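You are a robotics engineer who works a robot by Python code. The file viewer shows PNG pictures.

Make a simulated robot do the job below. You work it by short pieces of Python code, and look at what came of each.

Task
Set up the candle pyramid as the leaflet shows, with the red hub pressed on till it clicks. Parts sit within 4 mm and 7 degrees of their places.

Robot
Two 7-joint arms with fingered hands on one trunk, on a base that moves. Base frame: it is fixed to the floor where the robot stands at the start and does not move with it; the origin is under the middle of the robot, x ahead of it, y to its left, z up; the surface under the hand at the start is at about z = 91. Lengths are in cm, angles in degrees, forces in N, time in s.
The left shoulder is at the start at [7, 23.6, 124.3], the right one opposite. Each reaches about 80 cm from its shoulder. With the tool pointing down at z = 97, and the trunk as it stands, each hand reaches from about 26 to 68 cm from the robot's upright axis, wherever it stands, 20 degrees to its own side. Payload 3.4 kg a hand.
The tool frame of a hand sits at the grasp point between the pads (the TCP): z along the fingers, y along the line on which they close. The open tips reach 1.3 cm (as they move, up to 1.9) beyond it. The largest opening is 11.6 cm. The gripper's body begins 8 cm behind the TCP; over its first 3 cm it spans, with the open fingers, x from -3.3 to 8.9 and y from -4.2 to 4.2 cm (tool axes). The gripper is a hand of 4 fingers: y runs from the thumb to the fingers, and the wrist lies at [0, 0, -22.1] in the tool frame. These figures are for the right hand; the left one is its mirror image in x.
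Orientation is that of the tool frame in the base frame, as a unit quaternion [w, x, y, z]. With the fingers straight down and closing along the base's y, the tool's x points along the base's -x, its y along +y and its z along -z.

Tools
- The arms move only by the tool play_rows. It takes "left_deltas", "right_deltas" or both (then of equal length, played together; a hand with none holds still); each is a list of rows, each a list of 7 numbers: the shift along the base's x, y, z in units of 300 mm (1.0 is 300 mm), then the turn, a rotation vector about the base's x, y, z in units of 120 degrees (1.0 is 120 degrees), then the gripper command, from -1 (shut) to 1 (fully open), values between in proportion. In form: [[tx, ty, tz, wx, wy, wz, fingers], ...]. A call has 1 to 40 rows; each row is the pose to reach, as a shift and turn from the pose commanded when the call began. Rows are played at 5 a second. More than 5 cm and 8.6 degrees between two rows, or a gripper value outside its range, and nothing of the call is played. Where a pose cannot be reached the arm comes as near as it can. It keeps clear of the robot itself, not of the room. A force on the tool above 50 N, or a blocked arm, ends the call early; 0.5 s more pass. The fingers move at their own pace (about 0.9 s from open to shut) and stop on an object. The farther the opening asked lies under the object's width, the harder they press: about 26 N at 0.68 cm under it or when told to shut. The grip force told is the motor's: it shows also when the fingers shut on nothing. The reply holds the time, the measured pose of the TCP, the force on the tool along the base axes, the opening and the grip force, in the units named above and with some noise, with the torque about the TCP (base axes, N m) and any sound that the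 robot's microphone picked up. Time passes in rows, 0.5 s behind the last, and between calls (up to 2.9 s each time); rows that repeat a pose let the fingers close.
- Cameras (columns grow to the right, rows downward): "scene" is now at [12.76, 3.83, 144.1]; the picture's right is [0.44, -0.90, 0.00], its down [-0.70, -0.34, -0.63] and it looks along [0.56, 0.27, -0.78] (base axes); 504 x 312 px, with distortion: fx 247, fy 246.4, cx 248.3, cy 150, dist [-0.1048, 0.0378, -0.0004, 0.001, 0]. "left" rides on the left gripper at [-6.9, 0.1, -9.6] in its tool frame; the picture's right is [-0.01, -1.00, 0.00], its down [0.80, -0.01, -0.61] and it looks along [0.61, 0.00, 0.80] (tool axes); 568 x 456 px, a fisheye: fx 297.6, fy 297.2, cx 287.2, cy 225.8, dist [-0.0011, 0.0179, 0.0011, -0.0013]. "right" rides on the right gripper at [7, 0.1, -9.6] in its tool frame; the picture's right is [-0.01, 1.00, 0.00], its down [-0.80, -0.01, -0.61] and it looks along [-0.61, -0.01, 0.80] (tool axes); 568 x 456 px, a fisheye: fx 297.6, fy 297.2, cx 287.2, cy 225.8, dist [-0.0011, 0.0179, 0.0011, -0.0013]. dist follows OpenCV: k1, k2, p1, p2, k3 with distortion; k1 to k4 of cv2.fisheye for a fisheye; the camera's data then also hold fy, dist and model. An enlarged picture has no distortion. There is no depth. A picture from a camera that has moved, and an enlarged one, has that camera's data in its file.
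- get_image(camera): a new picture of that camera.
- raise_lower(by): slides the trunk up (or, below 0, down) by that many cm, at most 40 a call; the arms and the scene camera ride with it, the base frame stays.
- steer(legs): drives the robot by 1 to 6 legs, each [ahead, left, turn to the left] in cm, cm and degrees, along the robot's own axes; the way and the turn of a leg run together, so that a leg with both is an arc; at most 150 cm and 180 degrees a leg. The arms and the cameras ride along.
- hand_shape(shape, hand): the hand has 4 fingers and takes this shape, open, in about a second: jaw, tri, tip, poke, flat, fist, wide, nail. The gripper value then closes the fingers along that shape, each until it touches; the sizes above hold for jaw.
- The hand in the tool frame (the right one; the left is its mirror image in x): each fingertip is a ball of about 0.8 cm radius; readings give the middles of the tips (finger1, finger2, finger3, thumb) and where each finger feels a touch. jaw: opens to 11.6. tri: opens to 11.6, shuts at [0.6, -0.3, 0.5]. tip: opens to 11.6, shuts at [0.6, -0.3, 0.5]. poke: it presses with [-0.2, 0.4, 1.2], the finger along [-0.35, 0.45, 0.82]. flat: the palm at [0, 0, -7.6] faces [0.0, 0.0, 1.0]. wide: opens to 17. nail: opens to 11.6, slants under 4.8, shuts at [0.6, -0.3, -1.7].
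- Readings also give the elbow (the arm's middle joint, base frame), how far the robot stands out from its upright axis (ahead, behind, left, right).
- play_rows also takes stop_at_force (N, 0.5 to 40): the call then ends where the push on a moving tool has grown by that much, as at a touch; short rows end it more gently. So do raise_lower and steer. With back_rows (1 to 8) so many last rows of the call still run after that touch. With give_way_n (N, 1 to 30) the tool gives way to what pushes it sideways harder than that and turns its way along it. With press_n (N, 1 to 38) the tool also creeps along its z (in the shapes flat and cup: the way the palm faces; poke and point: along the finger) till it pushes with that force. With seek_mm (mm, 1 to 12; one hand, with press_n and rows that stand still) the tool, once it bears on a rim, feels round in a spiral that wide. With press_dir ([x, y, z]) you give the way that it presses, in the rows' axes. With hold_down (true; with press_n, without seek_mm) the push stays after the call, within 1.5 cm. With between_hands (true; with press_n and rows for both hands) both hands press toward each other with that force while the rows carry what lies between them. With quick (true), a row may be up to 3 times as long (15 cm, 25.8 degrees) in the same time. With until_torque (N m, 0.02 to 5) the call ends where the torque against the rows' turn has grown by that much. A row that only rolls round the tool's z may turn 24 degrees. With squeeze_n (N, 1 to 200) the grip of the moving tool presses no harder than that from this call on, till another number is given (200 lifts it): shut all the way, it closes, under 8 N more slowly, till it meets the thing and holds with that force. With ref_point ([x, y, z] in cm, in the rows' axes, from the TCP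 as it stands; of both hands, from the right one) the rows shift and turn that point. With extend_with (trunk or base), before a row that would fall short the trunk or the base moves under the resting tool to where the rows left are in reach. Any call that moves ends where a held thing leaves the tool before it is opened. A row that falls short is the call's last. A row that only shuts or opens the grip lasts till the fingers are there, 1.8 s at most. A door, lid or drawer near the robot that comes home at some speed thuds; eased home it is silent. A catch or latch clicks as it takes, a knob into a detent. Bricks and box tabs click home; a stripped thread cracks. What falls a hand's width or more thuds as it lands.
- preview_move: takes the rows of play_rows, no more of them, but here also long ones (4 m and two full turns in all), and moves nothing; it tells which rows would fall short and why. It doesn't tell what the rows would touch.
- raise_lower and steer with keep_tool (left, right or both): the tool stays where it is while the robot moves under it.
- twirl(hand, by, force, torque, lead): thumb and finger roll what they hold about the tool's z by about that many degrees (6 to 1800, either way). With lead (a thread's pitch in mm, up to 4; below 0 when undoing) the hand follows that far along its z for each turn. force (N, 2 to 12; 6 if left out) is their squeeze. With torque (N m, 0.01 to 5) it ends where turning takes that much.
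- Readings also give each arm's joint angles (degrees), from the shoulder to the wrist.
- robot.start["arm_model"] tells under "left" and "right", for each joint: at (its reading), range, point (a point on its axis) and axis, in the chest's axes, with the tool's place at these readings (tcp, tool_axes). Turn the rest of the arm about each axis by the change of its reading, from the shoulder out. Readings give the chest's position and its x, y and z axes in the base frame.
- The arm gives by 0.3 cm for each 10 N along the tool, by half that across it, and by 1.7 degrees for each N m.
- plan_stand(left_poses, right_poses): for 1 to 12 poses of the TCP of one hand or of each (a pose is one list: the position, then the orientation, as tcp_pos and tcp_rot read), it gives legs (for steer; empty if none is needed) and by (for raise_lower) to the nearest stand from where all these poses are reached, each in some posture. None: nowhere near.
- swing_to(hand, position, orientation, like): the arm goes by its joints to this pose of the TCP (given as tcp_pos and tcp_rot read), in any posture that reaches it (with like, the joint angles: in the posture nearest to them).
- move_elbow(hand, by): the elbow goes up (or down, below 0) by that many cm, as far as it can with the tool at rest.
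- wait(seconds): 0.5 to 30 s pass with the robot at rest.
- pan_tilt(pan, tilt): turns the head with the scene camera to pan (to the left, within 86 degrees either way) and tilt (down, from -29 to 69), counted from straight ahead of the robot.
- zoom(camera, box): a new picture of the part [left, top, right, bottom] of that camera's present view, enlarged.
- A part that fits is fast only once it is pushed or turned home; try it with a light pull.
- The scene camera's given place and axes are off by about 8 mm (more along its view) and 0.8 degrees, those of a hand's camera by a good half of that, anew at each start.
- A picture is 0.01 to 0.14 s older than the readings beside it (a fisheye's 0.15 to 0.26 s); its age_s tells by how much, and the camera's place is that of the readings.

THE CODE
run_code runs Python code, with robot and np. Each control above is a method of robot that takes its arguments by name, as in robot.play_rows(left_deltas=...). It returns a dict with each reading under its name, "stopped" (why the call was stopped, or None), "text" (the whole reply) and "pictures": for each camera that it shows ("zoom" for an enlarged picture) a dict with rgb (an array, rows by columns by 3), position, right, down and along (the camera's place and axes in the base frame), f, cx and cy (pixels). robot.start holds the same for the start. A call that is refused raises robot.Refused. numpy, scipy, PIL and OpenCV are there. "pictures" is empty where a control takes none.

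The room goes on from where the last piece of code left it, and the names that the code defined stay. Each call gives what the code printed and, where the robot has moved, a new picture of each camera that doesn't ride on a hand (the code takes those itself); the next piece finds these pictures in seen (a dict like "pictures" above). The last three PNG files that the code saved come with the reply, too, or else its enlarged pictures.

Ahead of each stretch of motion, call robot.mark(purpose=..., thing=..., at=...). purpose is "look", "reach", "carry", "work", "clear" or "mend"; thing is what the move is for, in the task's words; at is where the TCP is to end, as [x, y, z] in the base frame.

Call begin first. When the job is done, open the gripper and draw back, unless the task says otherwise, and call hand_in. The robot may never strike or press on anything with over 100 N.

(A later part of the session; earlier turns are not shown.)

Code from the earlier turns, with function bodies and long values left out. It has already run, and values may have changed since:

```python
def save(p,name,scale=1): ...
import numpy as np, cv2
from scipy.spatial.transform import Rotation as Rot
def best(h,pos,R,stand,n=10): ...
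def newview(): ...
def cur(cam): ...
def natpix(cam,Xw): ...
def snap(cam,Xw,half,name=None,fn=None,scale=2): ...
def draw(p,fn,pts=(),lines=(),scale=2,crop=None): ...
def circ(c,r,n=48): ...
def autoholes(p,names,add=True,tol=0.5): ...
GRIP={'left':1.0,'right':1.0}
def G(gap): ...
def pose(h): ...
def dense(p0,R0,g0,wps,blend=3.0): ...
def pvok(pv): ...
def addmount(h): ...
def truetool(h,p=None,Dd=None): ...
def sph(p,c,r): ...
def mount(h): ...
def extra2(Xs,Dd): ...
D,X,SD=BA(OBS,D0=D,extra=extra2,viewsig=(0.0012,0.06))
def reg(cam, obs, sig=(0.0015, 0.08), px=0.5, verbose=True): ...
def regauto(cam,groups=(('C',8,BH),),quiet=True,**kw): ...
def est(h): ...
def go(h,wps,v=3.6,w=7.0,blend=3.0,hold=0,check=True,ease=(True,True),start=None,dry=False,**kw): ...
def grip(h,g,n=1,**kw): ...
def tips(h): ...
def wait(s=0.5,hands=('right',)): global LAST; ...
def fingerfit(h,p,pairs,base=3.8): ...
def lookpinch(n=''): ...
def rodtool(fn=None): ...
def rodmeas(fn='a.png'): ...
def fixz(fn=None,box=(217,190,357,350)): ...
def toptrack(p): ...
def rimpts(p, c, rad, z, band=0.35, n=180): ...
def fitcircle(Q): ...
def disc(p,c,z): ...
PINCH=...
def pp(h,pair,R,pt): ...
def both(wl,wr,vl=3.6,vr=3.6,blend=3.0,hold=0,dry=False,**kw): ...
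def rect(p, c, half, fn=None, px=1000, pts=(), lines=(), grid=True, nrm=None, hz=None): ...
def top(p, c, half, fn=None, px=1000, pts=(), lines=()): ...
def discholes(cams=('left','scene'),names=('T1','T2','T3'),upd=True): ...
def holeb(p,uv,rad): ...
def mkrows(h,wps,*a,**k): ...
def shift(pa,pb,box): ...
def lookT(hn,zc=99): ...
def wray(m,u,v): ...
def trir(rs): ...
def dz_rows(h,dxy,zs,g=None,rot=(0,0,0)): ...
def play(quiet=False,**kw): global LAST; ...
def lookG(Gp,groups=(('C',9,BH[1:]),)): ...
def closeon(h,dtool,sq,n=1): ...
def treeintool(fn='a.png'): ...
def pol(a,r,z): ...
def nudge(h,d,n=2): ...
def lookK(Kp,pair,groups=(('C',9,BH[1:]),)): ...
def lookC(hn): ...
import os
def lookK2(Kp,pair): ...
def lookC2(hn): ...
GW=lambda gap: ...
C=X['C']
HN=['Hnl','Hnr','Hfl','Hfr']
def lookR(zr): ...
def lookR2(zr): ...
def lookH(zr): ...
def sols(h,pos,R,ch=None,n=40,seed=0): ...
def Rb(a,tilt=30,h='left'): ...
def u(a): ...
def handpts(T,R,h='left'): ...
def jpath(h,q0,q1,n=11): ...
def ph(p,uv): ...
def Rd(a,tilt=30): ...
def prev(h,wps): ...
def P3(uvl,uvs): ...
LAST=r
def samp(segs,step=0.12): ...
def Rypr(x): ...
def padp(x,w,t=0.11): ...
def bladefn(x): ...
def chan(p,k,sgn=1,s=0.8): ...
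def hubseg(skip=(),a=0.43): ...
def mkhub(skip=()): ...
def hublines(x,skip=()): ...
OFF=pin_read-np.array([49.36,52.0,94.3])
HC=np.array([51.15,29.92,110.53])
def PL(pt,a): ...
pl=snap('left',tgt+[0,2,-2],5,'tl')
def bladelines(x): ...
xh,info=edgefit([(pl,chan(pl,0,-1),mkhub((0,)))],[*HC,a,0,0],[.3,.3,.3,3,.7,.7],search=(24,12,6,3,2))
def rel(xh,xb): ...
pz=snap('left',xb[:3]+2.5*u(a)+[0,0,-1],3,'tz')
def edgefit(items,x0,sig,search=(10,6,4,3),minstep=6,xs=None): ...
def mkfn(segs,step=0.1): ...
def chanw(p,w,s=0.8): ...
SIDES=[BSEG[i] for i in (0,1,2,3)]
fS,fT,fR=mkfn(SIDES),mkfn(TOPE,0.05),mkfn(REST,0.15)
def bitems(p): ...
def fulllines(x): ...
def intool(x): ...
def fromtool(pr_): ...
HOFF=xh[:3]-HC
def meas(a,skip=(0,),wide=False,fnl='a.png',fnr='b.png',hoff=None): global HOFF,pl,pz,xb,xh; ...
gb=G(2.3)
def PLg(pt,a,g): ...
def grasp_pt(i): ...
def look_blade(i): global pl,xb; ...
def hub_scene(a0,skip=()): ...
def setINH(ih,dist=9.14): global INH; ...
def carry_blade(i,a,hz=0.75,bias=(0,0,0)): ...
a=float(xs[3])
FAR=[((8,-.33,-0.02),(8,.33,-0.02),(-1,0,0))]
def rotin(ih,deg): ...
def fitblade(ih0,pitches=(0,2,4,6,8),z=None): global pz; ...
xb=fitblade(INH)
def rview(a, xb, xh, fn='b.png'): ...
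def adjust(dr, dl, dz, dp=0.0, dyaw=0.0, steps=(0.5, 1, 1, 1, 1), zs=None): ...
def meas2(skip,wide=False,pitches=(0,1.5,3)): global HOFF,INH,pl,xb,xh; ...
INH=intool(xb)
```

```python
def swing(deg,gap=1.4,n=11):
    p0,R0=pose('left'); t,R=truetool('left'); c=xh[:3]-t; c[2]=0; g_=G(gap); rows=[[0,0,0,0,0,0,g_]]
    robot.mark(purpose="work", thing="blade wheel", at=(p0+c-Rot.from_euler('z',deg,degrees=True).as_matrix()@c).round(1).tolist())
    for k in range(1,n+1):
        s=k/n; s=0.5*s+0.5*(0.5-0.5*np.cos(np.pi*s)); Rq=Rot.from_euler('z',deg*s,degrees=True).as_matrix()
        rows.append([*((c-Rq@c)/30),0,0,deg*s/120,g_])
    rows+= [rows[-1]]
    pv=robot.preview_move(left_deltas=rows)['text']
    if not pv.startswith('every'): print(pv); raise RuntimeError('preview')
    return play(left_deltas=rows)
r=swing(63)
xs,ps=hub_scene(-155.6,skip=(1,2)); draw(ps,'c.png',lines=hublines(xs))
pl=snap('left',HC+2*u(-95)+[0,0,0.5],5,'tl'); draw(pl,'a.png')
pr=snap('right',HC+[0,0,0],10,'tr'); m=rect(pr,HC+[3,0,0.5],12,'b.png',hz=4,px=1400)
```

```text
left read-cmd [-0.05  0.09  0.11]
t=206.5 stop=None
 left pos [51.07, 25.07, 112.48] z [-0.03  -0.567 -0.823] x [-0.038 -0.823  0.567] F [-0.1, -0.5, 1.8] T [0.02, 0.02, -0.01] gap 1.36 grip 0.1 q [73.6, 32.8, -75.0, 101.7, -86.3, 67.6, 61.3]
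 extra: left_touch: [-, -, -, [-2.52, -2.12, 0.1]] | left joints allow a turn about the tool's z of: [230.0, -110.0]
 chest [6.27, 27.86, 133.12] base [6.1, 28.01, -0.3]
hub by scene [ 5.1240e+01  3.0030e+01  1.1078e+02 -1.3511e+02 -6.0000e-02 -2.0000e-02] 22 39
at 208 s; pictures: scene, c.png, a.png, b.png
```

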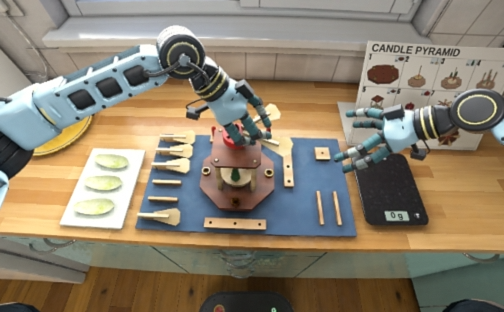

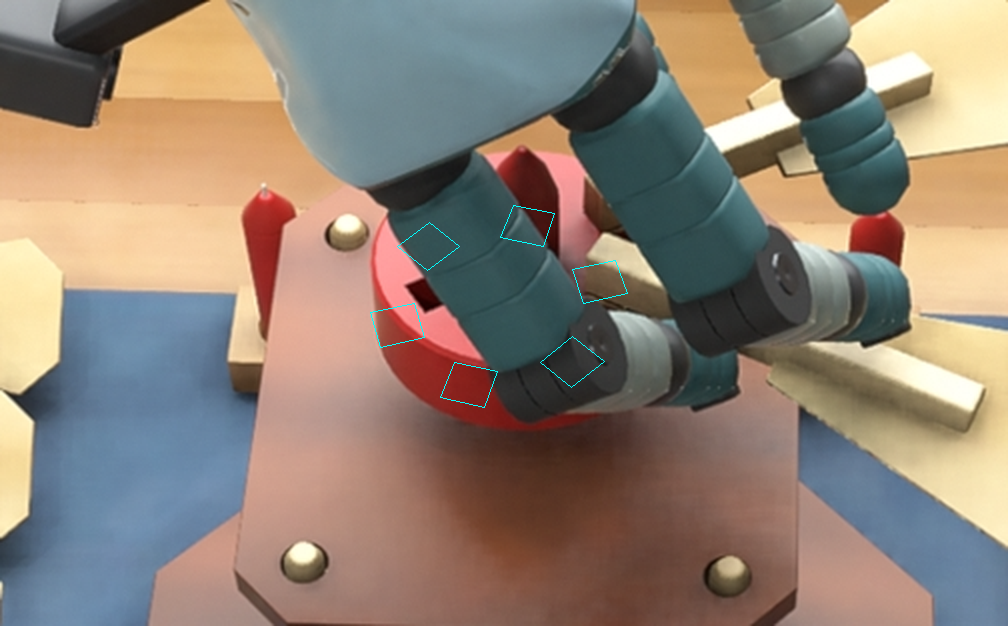

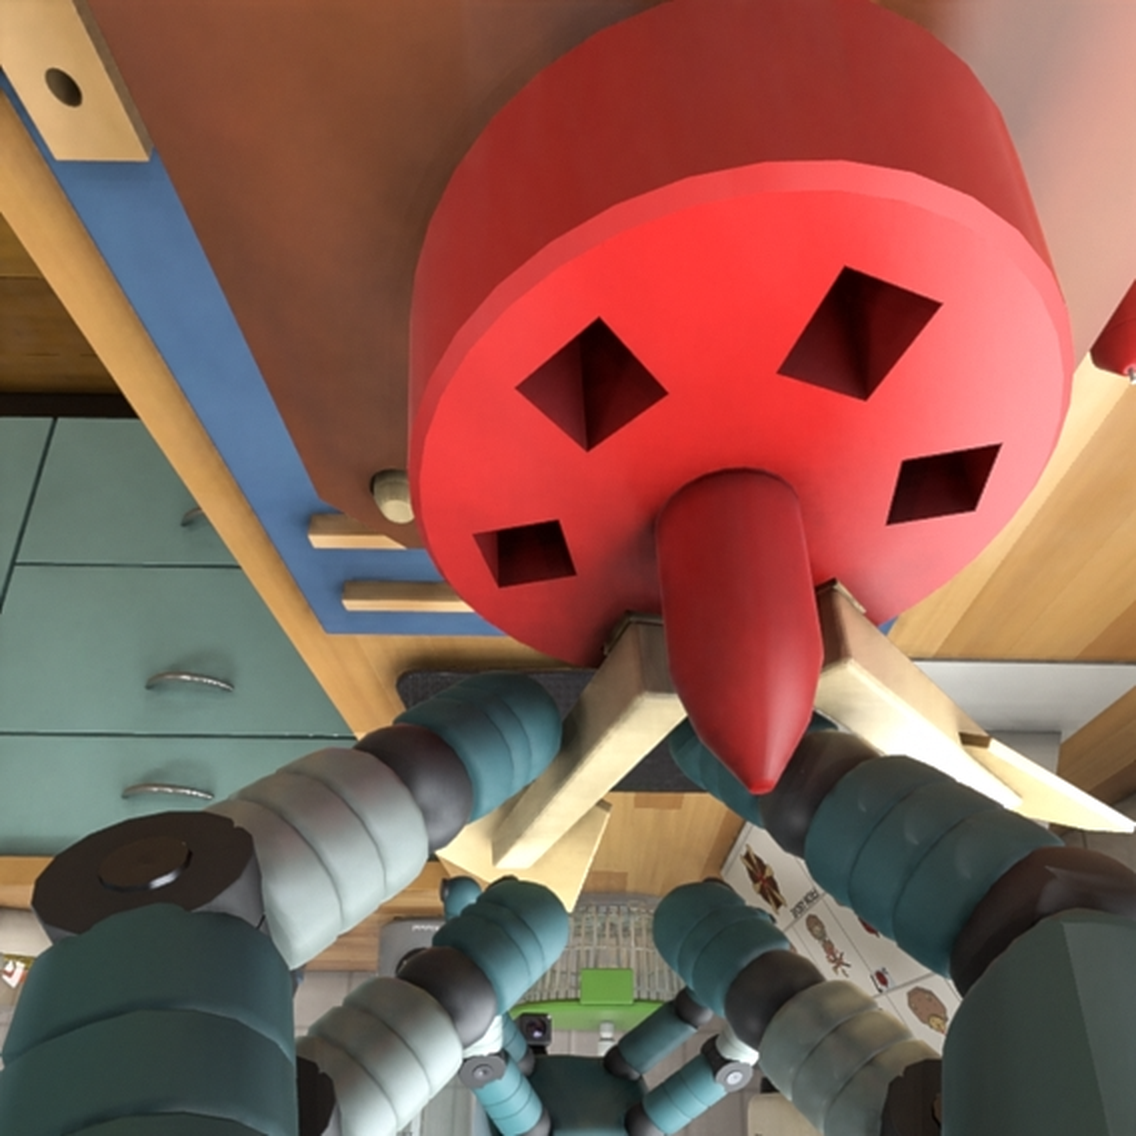

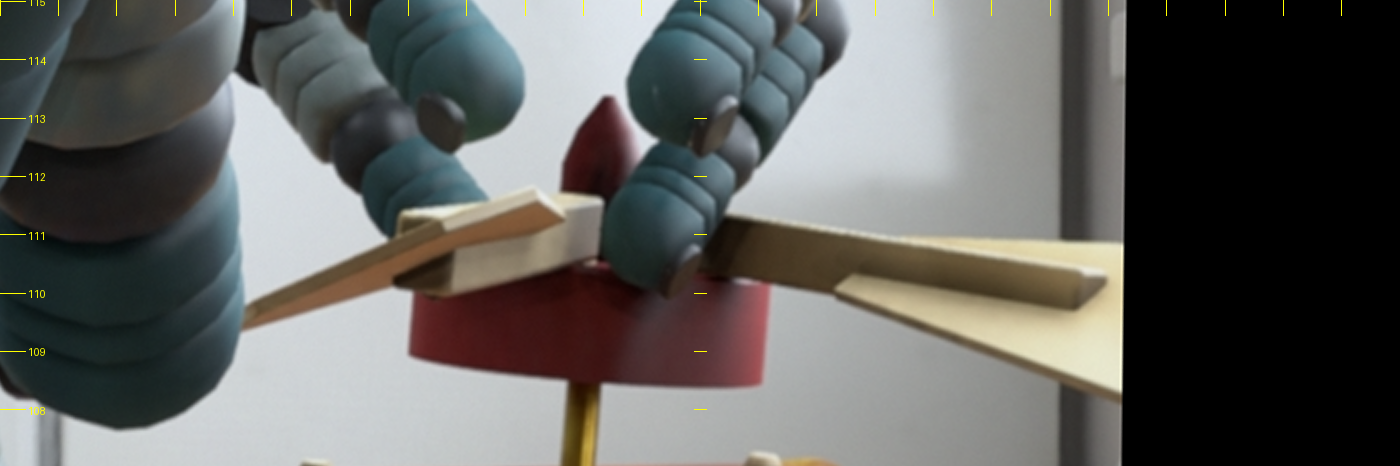

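```python
ax2=[[X[k],X[k]+[0,0,12.3]] for k in HN]+[[C,C+[0,0,18.85]]]
ps=snap('scene',C+[0,0,6],13,'ts'); draw(ps,'c.png',lines=ax2,pts=[X['B%d'%i] for i in range(1,9)])
pr=snap('right',C+[0,0,9],15,'tr'); m=rect(pr,C+[0,0,9],13,'b.png',hz=13,px=1300,lines=ax2,pts=[X['B%d'%i] for i in range(1,9)])
save(cur('left'),'a.png',2)
print(LAST['text'])
```

```text
time: 206.5
left_tcp_pos: [51.07, 25.07, 112.48]
left_tcp_rot: [-0.216, -0.659, 0.691, -0.204]
left_contact_force: [-0.1, -0.5, 1.8]
left_wrist_torque: [0.02, 0.02, -0.01]
left_finger_gap: 1.36
left_gripper_force: 0.1
left_shape: jaw
left_fingertips: [[-1.91, 1.48, 0.57], [1.92, 1.45, 0.59], [1.94, -1.5, 0.53], [-1.91, -1.47, 0.56]]
left_touch: [-, -, -, [-2.52, -2.12, 0.1]]
left_joint angles: [73.6, 32.8, -75.0, 101.7, -86.3, 67.6, 61.3]
left_elbow: [36.71, 64.08, 127.09]
right_tcp_pos: [50.96, 4.99, 109.75]
right_tcp_rot: [0.32, -0.503, 0.775, 0.211]
right_contact_force: [-0.1, -0.4, -0.2]
right_wrist_torque: [0.0, -0.01, 0.0]
right_finger_gap: 11.57
right_gripper_force: 0.0
right_shape: wide
right_fingertips: [[1.9, 6.67, 0.34], [-1.89, 6.62, 0.53], [-1.84, -6.58, 0.51], [1.81, -6.6, 0.56]]
right_joint angles: [62.4, 85.6, -75.7, 117.2, 116.3, -44.9, -141.2]
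right_elbow: [17.6, -22.72, 131.4]
left joints allow a turn about the tool's z of: [230.0, -110.0]
trunk travel left (down, up): [-84.0, 10.0]
robot x, y, heading: [6.1, 28.01, -0.3]
stands out: [52.9, 26.3, 42.7, 57.2]
chest position: [6.27, 27.86, 133.12]
chest axes: [[1.0, 0.0007, -0.0022], [-0.0007, 1.0, 0.001], [0.0022, -0.001, 1.0]]
head pan, tilt: [0.1, 55.9]
at 208 s; pictures: c.png, b.png, a.png
```

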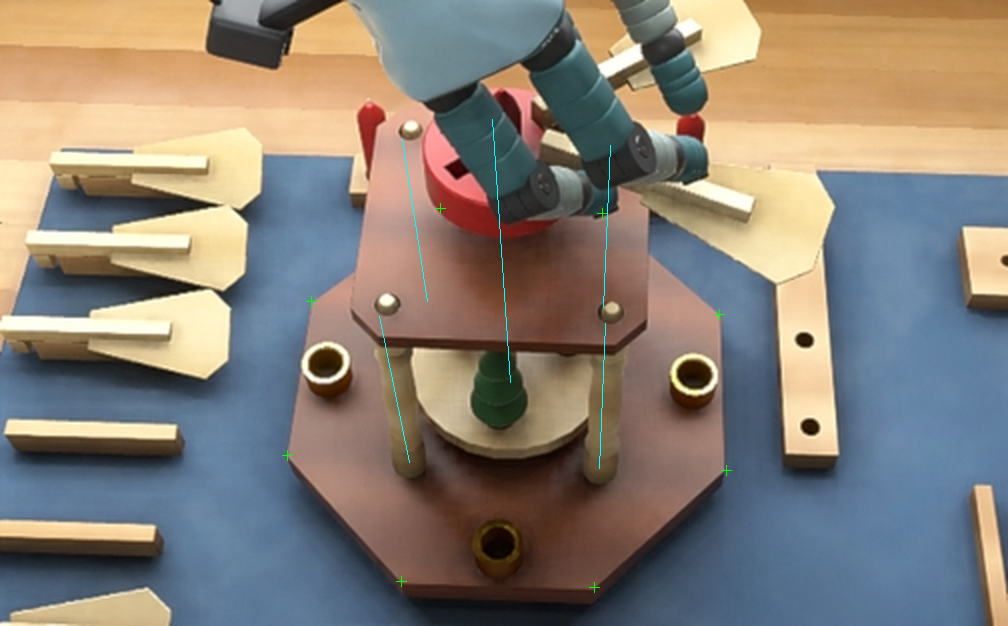

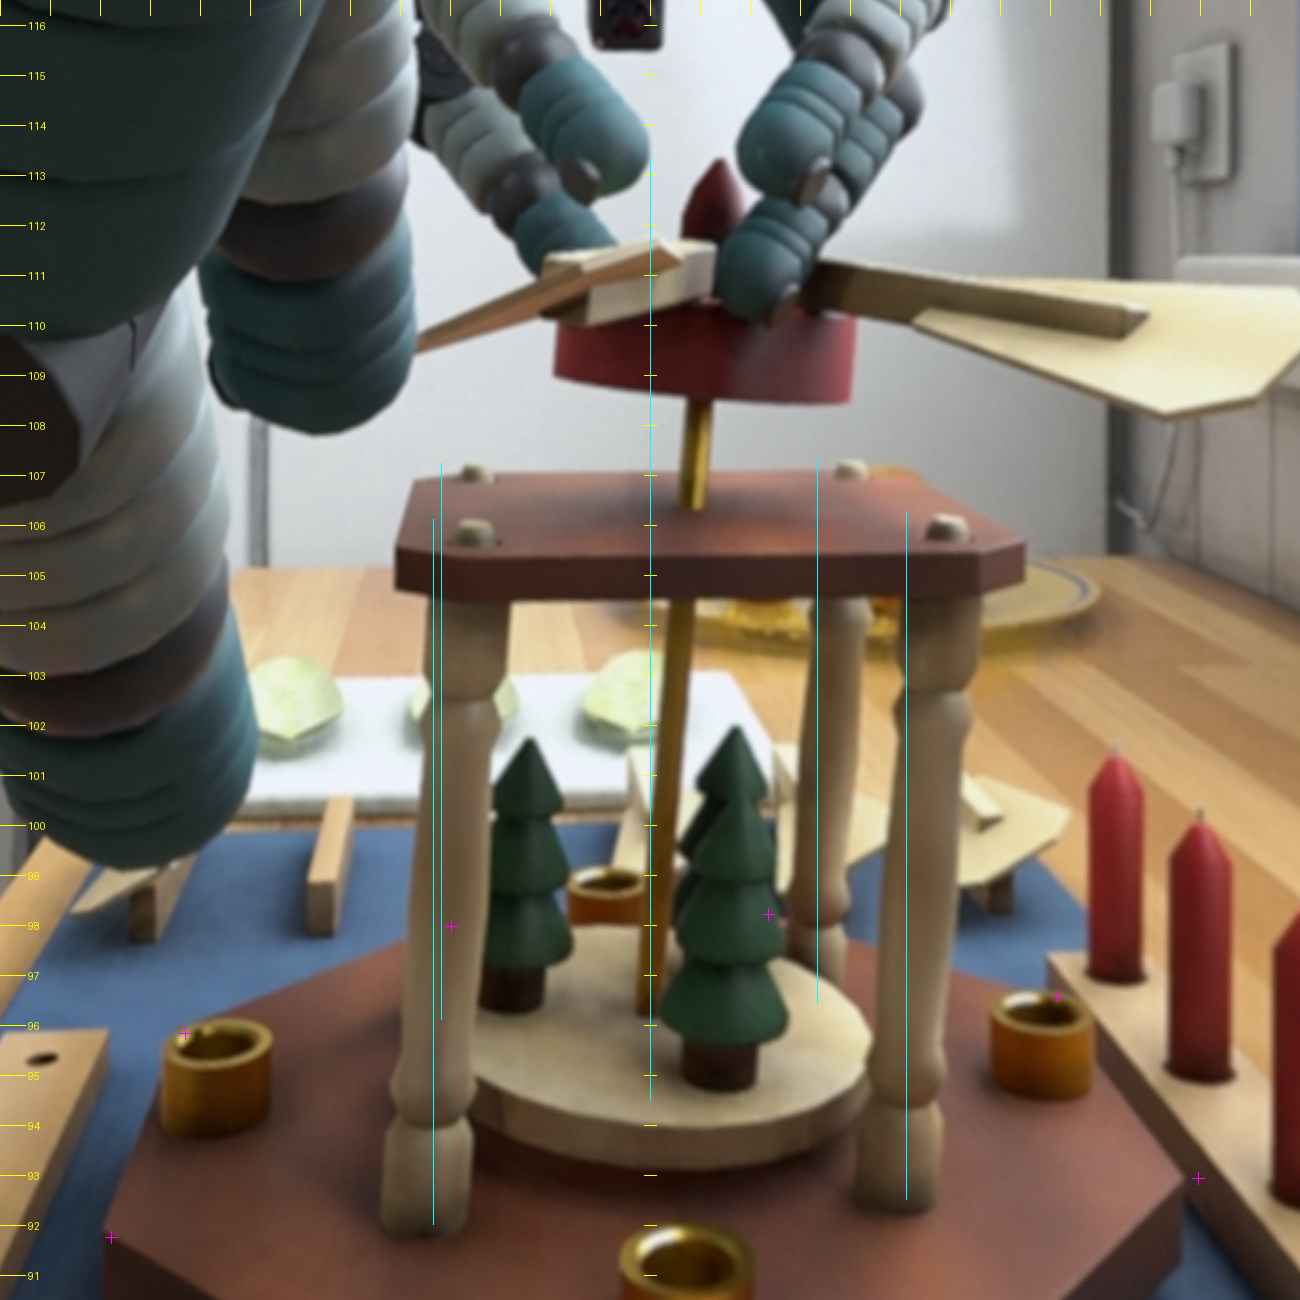

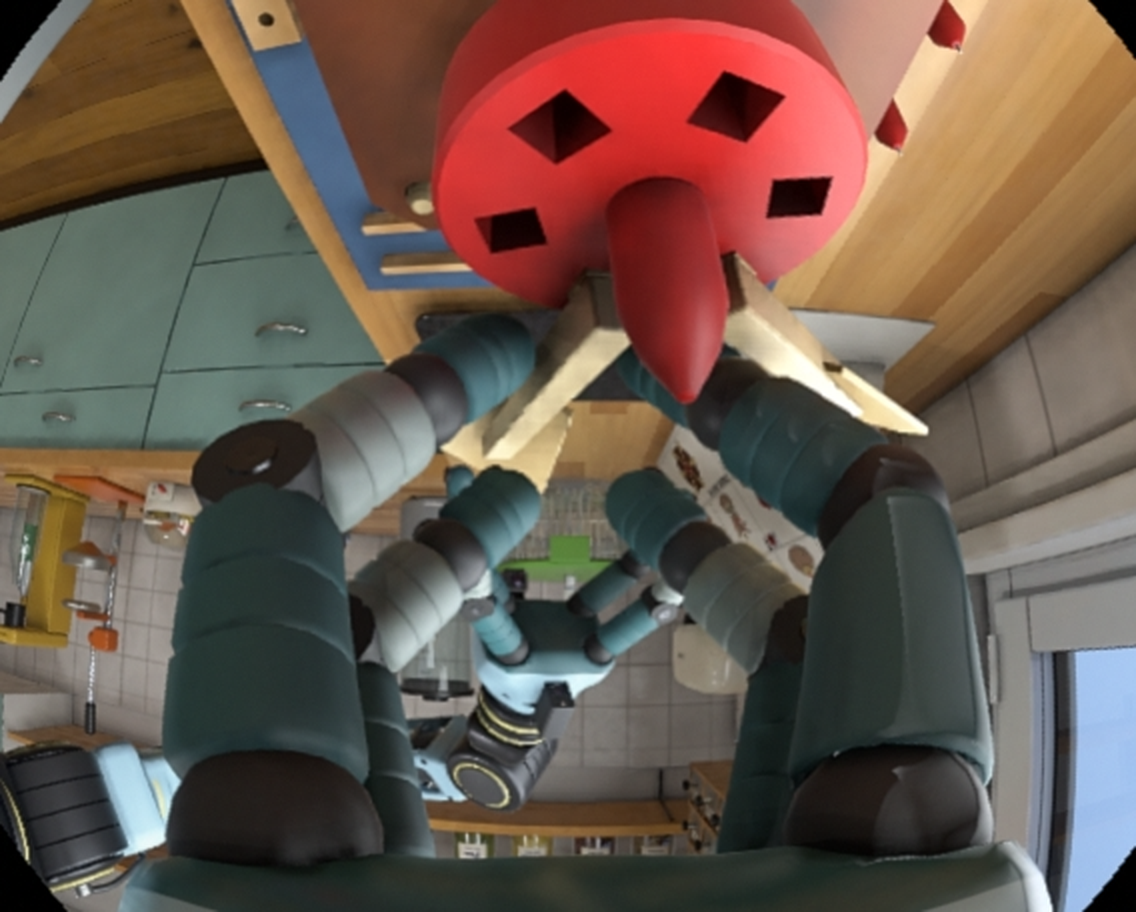

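```python
p0,R0=pose('left'); t,R=truetool('left'); c=np.array([51.2,30.1,0])-t; c[2]=0; g_=GRIP['left']; rows=[]
robot.mark(purpose="mend", thing="blade wheel", at=(p0+c-Rot.from_euler('z',-20,degrees=True).as_matrix()@c).round(1).tolist())
for dg in (-2.5,-6,-10,-14,-17.5,-20,-20,-20):
    Rq=Rot.from_euler('z',dg,degrees=True).as_matrix(); rows.append([*((c-Rq@c)/30),0,0,dg/120,g_])
r=play(left_deltas=rows)
def overview():
    ps=snap('scene',C+[0,0,8],13,'ts'); draw(ps,'c.png',lines=ax2,pts=[X['B%d'%i] for i in range(1,9)])
    pr=snap('right',C+[0,0,9],15,'tr'); m=rect(pr,C+[0,0,9],13,'b.png',hz=13,px=1300,lines=ax2,pts=[X['B%d'%i] for i in range(1,9)])
    save(cur('left'),'a.png',2)
overview()
```

```text
left read-cmd [-0.01 -0.01 -0.06]
t=209.2 stop=None
 left pos [49.36, 25.34, 112.31] z [-0.222 -0.516 -0.828] x [-0.317 -0.765  0.561] F [1.0, 0.1, 0.5] T [-0.03, 0.0, -0.02] gap 1.36 grip 0.1 q [73.6, 28.7, -73.7, 94.1, -77.4, 77.2, 38.7]
 extra: left_mean force: [-0.19, 0.14, -0.01] | right_mean force: [0.43, -0.57, 0.34] | left joints allow a turn about the tool's z of: [210.0, -180.0]
 chest [6.32, 27.85, 133.11] base [6.1, 28.01, -0.3]
at 209 s; pictures: scene, c.png, b.png, a.png
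```

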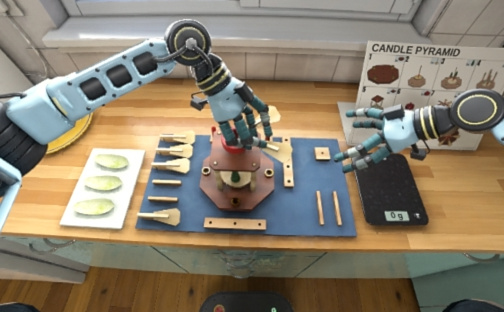

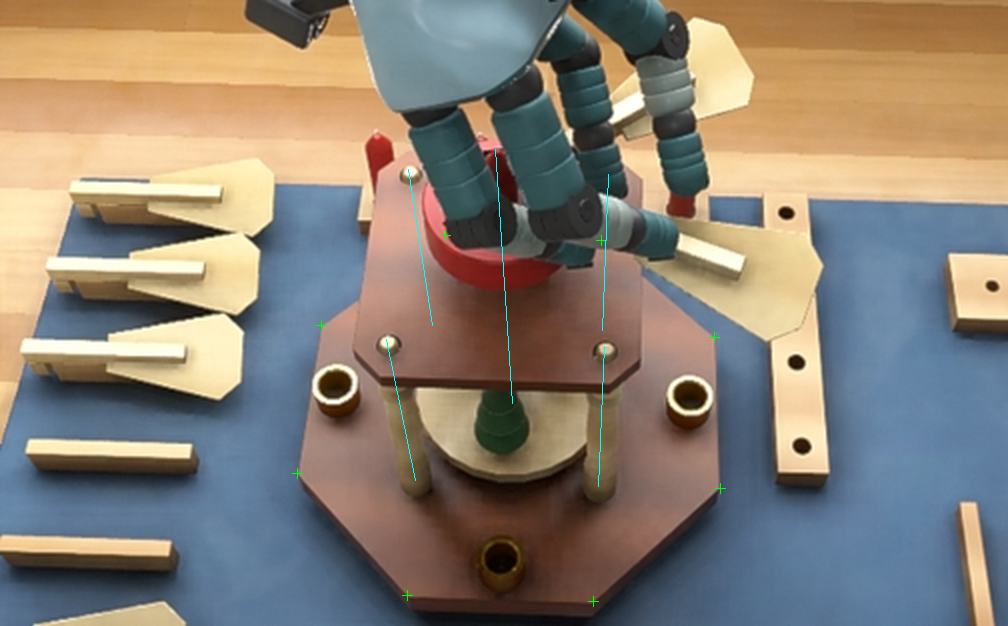

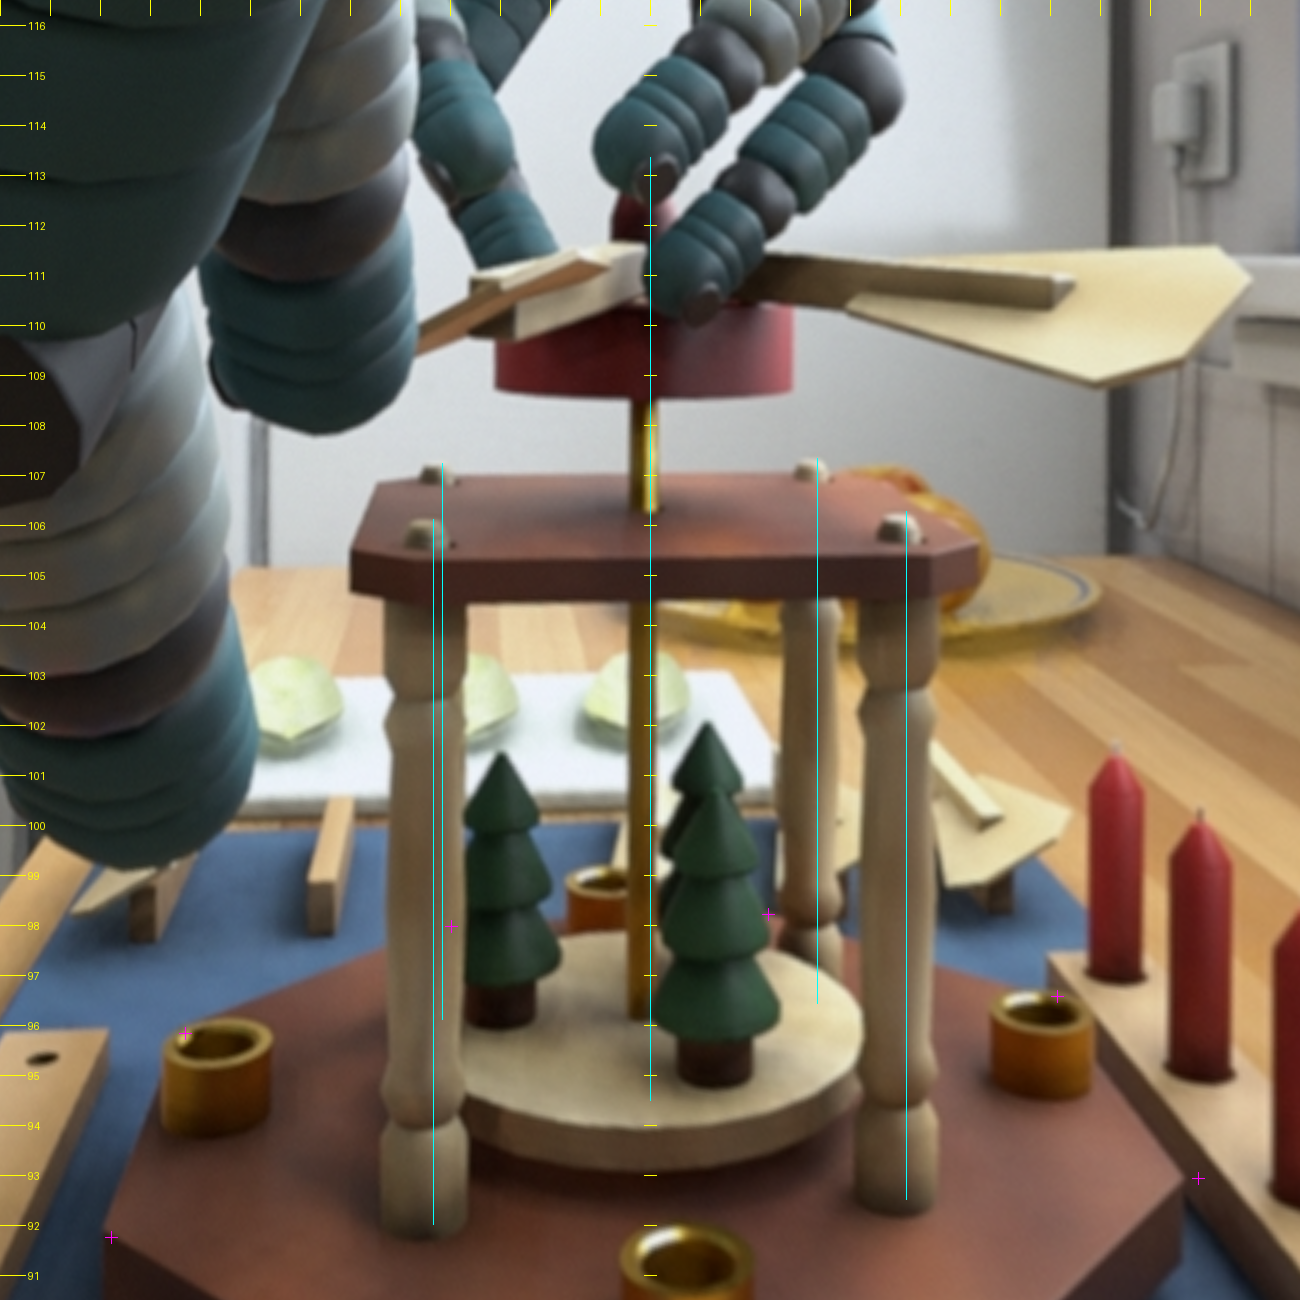

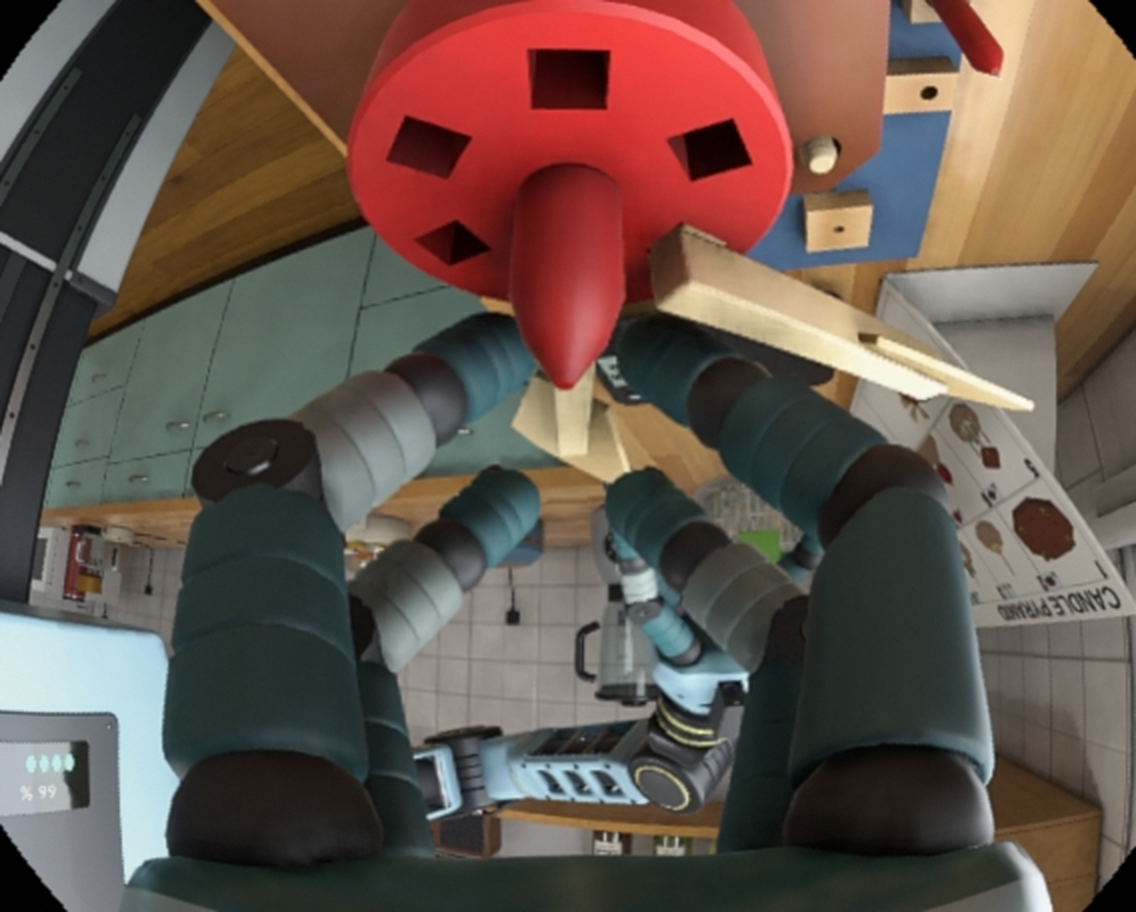

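```python
pl=snap('left',HC+1*u(-113)+[0,0,0.5],4.6,'tl')
xh,i1=edgefit([(pl,chan(pl,0,-1),mkhub((0,1)))],[*(HC+[0.1,0.15,0.05]),-113,0,0],[.3,.3,.3,4,.4,.4],search=(30,20,12,6,3,2)); print(xh.round(2).tolist(),i1)
def prevseq(i,a_end,tilt=33,zc=116.0):
    p0,R0=pose('left'); gp=grasp_pt(i); st=gp+[0,-2,14]; fin=np.array([C[0],C[1],zc])+3.5*u(a_end)
    n=max(1,int(np.ceil(abs(a_end+92.6)/25)))
    w=[(p0+[0,0,5],R0),(pp('left','n',Rd(-92.6),gp),Rd(-92.6)),(pp('left','n',Rd(-92.6),st),Rd(-92.6))]
    for k in range(1,n+1):
        b=-92.6+(a_end+92.6)*k/n; R=Rd(b,30); w.append((pp('left','n',R,st+(fin-st)*k/n),R))
    R=Rd(a_end,tilt); w.append((pp('left','n',R,np.array([fin[0],fin[1],113])),R)); w.append((pp('left','n',R,np.array([fin[0],fin[1],111])),R))
    rows=[[*((np.array(pos)-p0)/30),*(Rot.from_matrix(R@R0.T).as_rotvec(degrees=True)/120),1.0] for pos,R in w]
    print(i,a_end,len(rows),robot.preview_move(left_deltas=rows)['text'].split('\n')[0])
for i,ae in [(6,-173),(5,-233),(4,7),(1,-293),(1,67),(4,-353)]: prevseq(i,ae)
CH=np.array(LAST['chest position'])
for ae in (-233,67,7):
    for dch in ([0,0,0],[0,0,10],[0,-12,0],[0,-12,8]):
        R=Rd(ae,33); s=sols('left',pp('left','n',R,np.array([C[0],C[1],113])+3.5*u(ae)),R,ch=CH+dch,n=40)
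        print(ae,dch,[x for x in s if x[1][5]>0 and x[1][4]<0 and x[1][1]<90][:3])
```

```text
[51.36, 30.06, 110.63, -112.46, 0.28, -0.12] {'n': 112, 'inl': 112, 'med': 0.2, 'sd': [0.005, 0.007, 0.009, 0.128, 0.17, 0.172]}
6 -173 9 every row is in reach
5 -233 11 every row is in reach
4 7 9 every row is in reach
1 -293 14 left hand would fall short: row 12, 13, 14 (row 12: joint 6, 7 at its end (1 is at the shoulder); short by 0.5 cm and 56.0 degrees; another posture of the arm reaches the last pose; with extend_with the robot looks for a place from which the rows are in reach)
1 67 12 left hand would fall short: row 8, 9, 10, 11, 12 (row 8: joint 6, 7 at its end (1 is at the shoulder); short by 1.3 cm and 11.0 degrees; another posture of the arm reaches the last pose; with extend_with the robot looks for a place from which the rows are in reach)
4 -353 16 left hand would fall short: row 12, 13, 14 (row 12: joint 6, 7 at its end (1 is at the shoulder); short by 0.4 cm and 37.0 degrees; another posture of the arm reaches the last pose; with extend_with the robot looks for a place from which the rows are in reach)
-233 [0, 0, 0] [(3, [101, 3, -106, 71, -68, 112, -78]), (3, [101, 3, -106, 71, -67, 112, -78]), (3, [101, 3, -106, 71, -67, 112, -78])]
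-233 [0, 0, 10] [(7, [86, 2, -104, 67, -82, 108, -78]), (4, [82, 3, -98, 67, -87, 111, -78]), (3, [81, 3, -97, 67, -88, 112, -78])]
-233 [0, -12, 0] [(7, [107, 25, -113, 90, -70, 108, -83]), (3, [103, 26, -107, 90, -74, 112, -82]), (3, [103, 26, -107, 90, -74, 112, -82])]
-233 [0, -12, 8] [(7, [90, 26, -105, 87, -84, 108, -81]), (6, [89, 26, -103, 87, -85, 109, -81]), (3, [85, 27, -98, 87, -89, 112, -81])]
67 [0, 0, 0] [(13, [130, -8, -134, 90, -62, 77, -130]), (3, [96, 9, -97, 90, -102, 112, -125])]
67 [0, 0, 10] [(6, [80, 8, -97, 86, -118, 109, -125]), (3, [120, -17, -144, 86, -63, 66, -125])]
67 [0, -12, 0] [(5, [136, 11, -142, 108, -73, 72, -131]), (3, [94, 33, -95, 108, -109, 112, -132])]
67 [0, -12, 8] [(3, [76, 32, -89, 105, -125, 112, -134])]
7 [0, 0, 0] [(6, [144, -5, -141, 109, -80, 38, -165]), (3, [57, 14, -59, 109, -153, 112, 161]), (3, [110, 20, -109, 109, -110, 76, -169])]
7 [0, 0, 10] [(6, [123, -4, -141, 106, -106, 45, -148]), (4, [49, 18, -67, 106, -160, 99, 165]), (4, [49, 18, -67, 106, -160, 99, 165])]
7 [0, -12, 0] [(6, [45, 32, -43, 123, -149, 109, 149]), (3, [40, 28, -38, 123, -155, 112, 144]), (3, [141, 25, -144, 123, -102, 47, -169])]
7 [0, -12, 8] [(4, [32, 32, -44, 121, -160, 99, 147]), (3, [31, 32, -43, 121, -161, 99, 147]), (3, [109, 39, -125, 121, -126, 64, -169])]
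at 209 s; pictures: scene, 842_zoom.png
```

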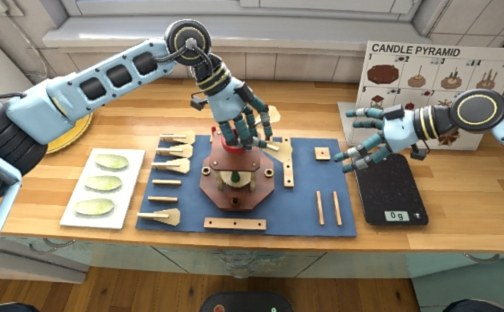

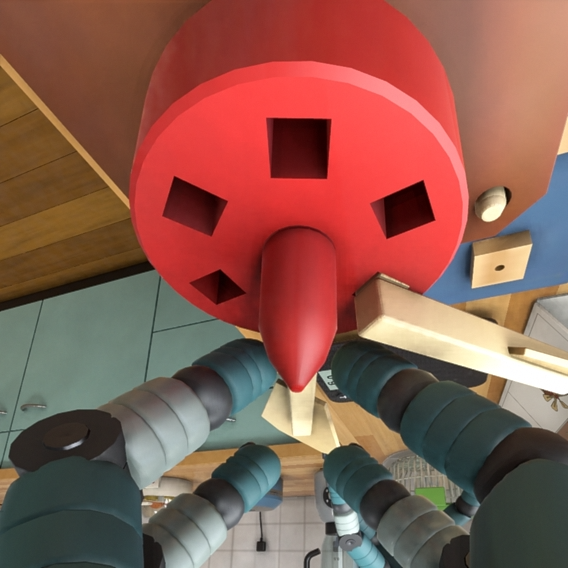

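```python
def prevpath(w,label=''):
    p0,R0=pose('left')
    rows=[[*((np.array(pos)-p0)/30),*(Rot.from_matrix(R@R0.T).as_rotvec(degrees=True)/120),1.0] for pos,R in w]
    print(label,len(rows),robot.preview_move(left_deltas=rows)['text'].split('\n')[0])
def Wp(pt,b,tilt=30): R=Rd(b,tilt); return (pp('left','n',R,np.array(pt,float)),R)
p0,R0=pose('left')
for i in (1,4):
  for tilt in (30,34):
    gp=grasp_pt(i); fin=np.array([C[0],C[1],113.1])+3.5*u(67.5)
    w=[(p0+[0,0,5],R0),Wp(gp,-92.6),Wp(gp+[0,0,5],-92.6)]
    st=gp+[0,0,5]; mid=np.array([52,50,111.0])
    for k in range(1,8): w.append(Wp(st+(mid-st)*k/7,-92.6+(-292.5+92.6)*k/7))
    w+=[Wp([fin[0]+1,fin[1]+6,113.3],-292.5),Wp(fin,-292.5),Wp(fin-[0,0,0.6],-292.5,tilt),Wp(fin-[0,0,2.1],-292.5,tilt)]
    prevpath(w,(i,tilt))
```

```text
(1, 30) 14 every row is in reach
(1, 34) 14 every row is in reach
(4, 30) 14 every row is in reach
(4, 34) 14 every row is in reach
at 209 s; pictures: scene
```

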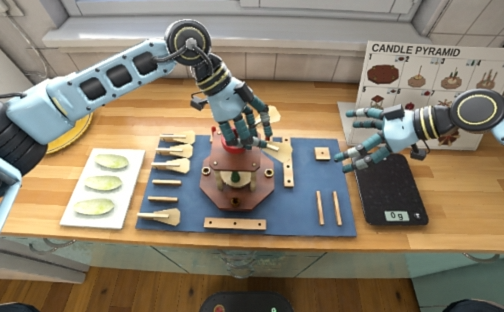

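```python
p0,R0=pose('left'); pin0=p0+R0@PINCH['left','n']-OFF
gp=grasp_pt(4)
robot.mark(purpose="reach", thing="blade", at=PLg(gp,-92.6,gb)[0].round(1).tolist())
g14=GRIP['left']
r=go('left',[(p0+[0,0,5.2],R0,g14),PLg([52,42,115.5],-100,gb),PLg([gp[0],gp[1],104],-92.6,gb),PLg(gp,-92.6,gb)],v=3.0,blend=2.0,hold=3)
ih=look_blade(4)
xs,ps=hub_scene(67.5,skip=(3,4)); draw(ps,'c.png',lines=hublines(xs))
```

```text
left read-cmd [-0.14 -0.05 -0.09]
t=214.2 stop=None
 left pos [54.02, 50.41, 95.51] z [-0.022 -0.499 -0.866] x [-0.038 -0.865  0.5  ] F [0.6, 0.1, -0.3] T [-0.04, 0.0, -0.02] gap 2.27 grip 0.2 q [54.0, 56.6, -73.5, 85.1, -78.1, 63.8, 14.5]
 extra: left_mean force: [0.04, -0.24, 0.01] | right_mean force: [-0.12, -0.06, 0.23] | left joints allow a turn about the tool's z of: [180.0, -160.0]
 chest [6.25, 27.91, 133.39] base [6.1, 28.01, -0.3]
blade [ 5.439e+01  5.388e+01  9.494e+01 -9.254e+01  2.000e-02  2.200e-01] 94 105 in hand [-3.27 -0.17 -1.1 ] ref [-3.24  0.05 -1.26] ypr in hand [ 0.2 -5.1 -0.2]
hub by scene [ 5.1130e+01  2.9870e+01  1.1048e+02  6.7720e+01 -6.0000e-02 -1.0000e-01] 102 105
at 214 s; pictures: scene, a.png, b.png, c.png
```

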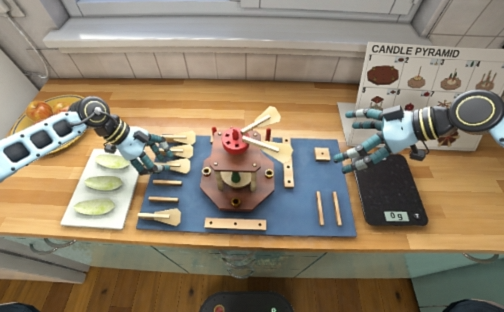

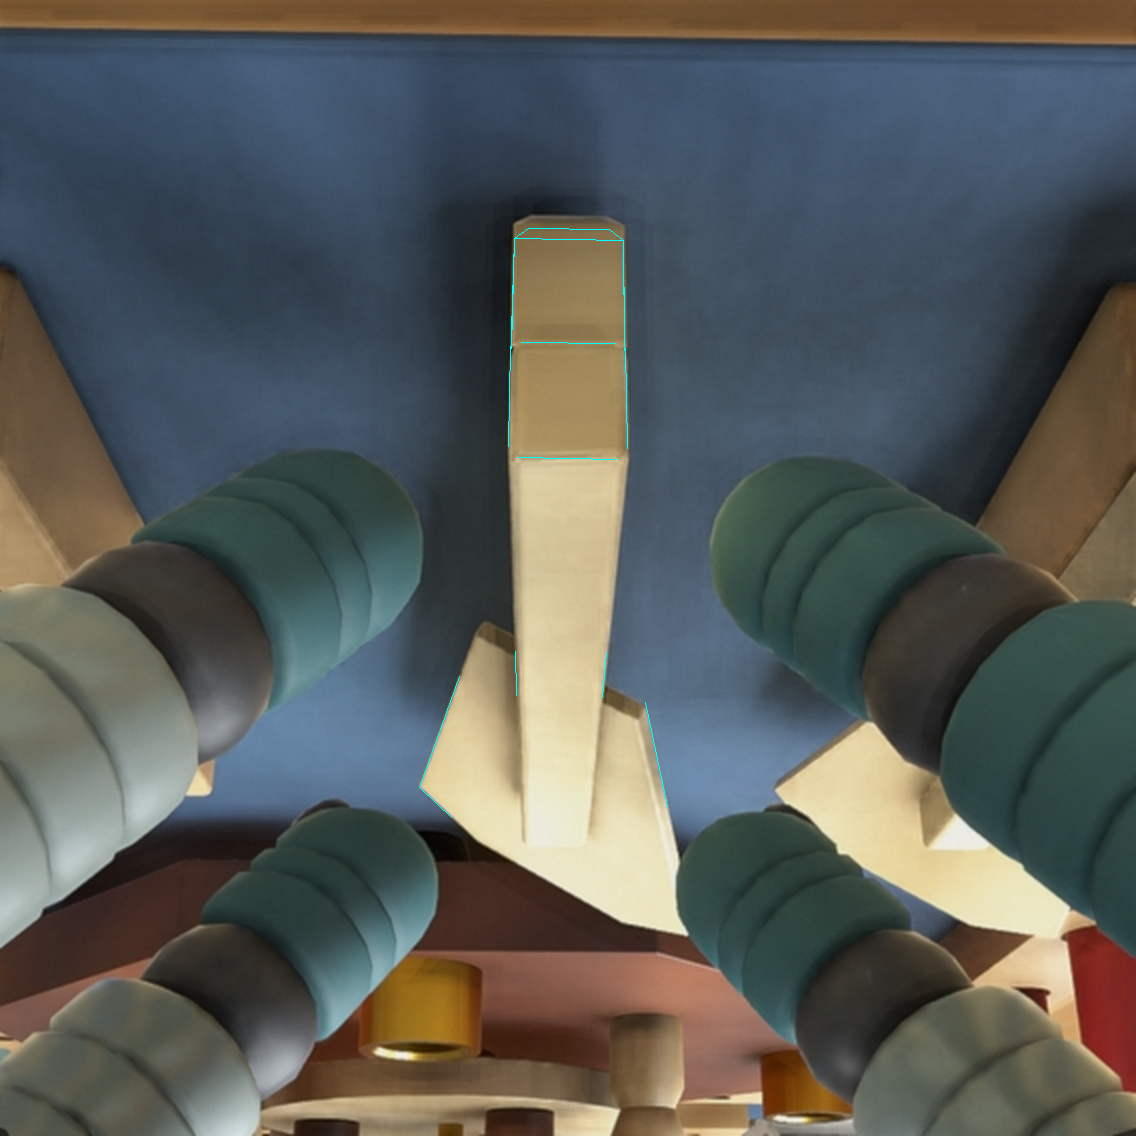

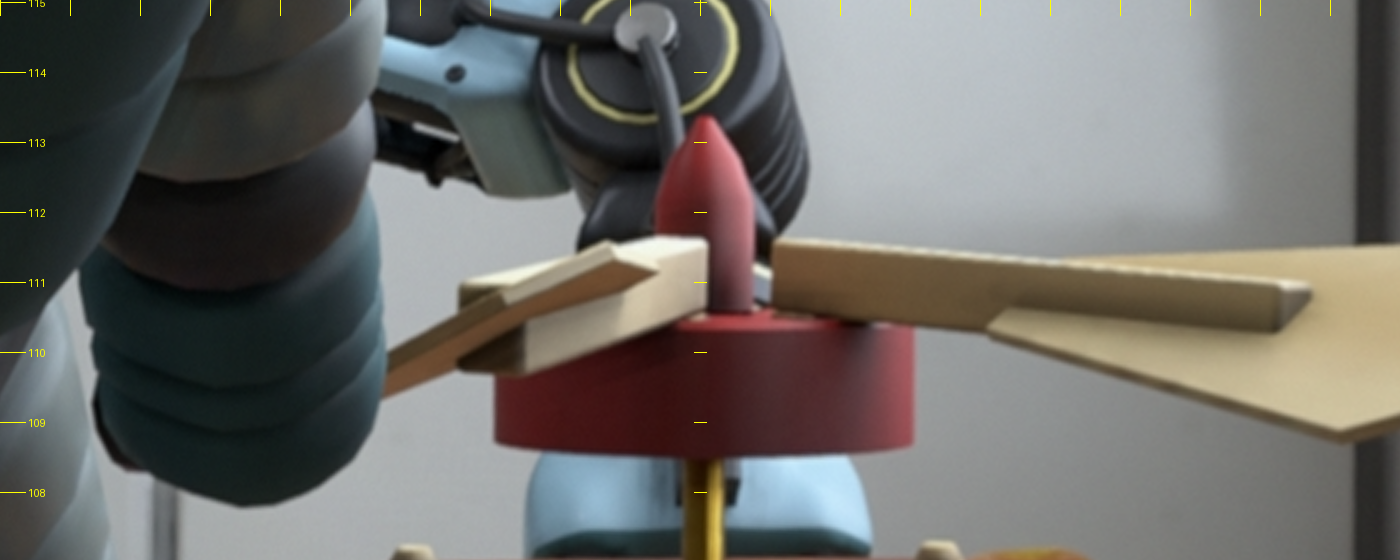

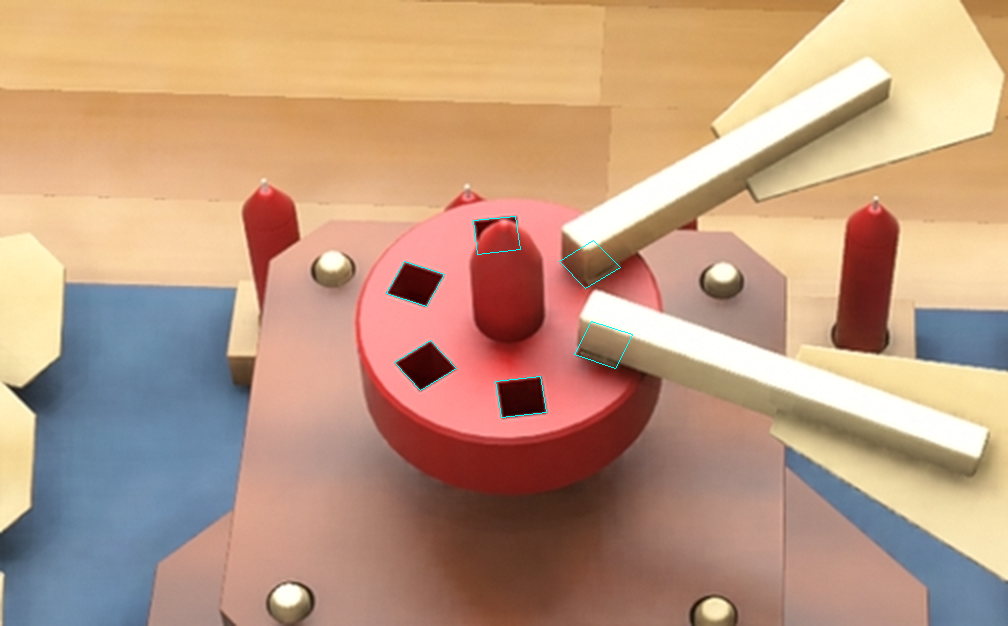

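```python
r=closeon('left',(0,0,0),10)
ih=look_blade(4); os.remove('b.png'); setINH(ih)
a=float(xs[3])-360
def plan_side(a,mid,hz=0.85,bias=(0,0,0),sag=0.0,out=6.0):
    p0,R0=pose('left'); t,R=truetool('left'); ihs=rotin(INH,sag); tip=ihs[0]+ihs[1]@[0.5,0,-2.2]; Rf=Rd(a,30+sag)
    hole=HC+2*u(a)+[0,0,hz]+np.array(bias); T=hole-Rf@tip+(p0-t)
    pin0=p0+R0@PINCH['left','n']; pin1=T+Rf@PINCH['left','n']
    W=lambda pt,b,tl=30:(pp('left','n',Rd(b,tl),pt),Rd(b,tl),-1)
    st=pin0+[0,0,4.5]; mid=np.array(mid,float); n=int(np.ceil(abs(a+92.6)/45)); w=[W(st,-92.6)]
    for k in range(1,n+1): w.append(W(st+(mid-st)*k/n,-92.6+(a+92.6)*k/n))
    w+=[W(pin1+out*u(a)+[0,0,0.5],a,30+sag),W(pin1,a,30+sag)]
    return w,T
w,T=plan_side(a,[53,47,112.0],bias=(0.1,0.1,0.1),sag=2)
rows=go('left',w,v=3.0,w=8.2,blend=2.0,hold=3,dry=True); print(len(rows) if rows is not None else rows)
```

```text
left read-cmd [-0.13 -0.07 -0.09]
t=215.6 stop=None
 left pos [54.03, 50.39, 95.51] z [-0.022 -0.499 -0.866] x [-0.038 -0.865  0.5  ] F [-0.2, -0.5, 0.8] T [0.03, -0.02, 0.02] gap 0.17 grip 10.3 q [54.0, 56.5, -73.5, 85.1, -78.1, 63.8, 14.5]
 extra: left_mean force: [-0.04, -0.12, 0.1] | left_touch: [[-1.85, 0.34, 0.5], -, -, [-1.89, -0.36, 0.49]] | right_mean force: [0.34, -0.14, -0.11] | left joints allow a turn about the tool's z of: [180.0, -160.0]
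 chest [6.25, 27.9, 133.39] base [6.1, 28.01, -0.3]
[[-1.9, 0.92, 0.47], [1.95, 0.52, 0.42], [1.9, -0.68, 0.39], [-1.88, -1.05, 0.45]]
blade [ 54.4   53.94  94.87 -91.55  -0.43   0.44] 85 103 in hand [-3.38 -0.17 -1.09] ref [-3.24  0.05 -1.26] ypr in hand [ 1.3 -5.5 -0. ]
PREVIEW: left hand would fall short: row 26, 27, 28, 29, 30, 31, 32, 33, 34, 35, 36, 37 (row 26: joint 6, 7 at its end (1 is at the shoulder); short by 0.2 cm and 52.0 degrees; another posture of the arm reaches the last pose; with extend_with the robot looks for a place from which the rows are in reach)
left fingertips at the last pose, as now bent (base frame): [[53.7, 32.9, 112.9], [54.6, 35.9, 115.0], [53.5, 36.4, 115.0], [51.9, 33.6, 112.9]]
Traceback (most recent call last):
  File "code152", line 15, in <module>
    rows=go('left',w,v=3.0,w=8.2,blend=2.0,hold=3,dry=True); print(len(rows) if rows is not None else rows)
RuntimeError: preview
at 216 s; pictures: scene, a.png
```

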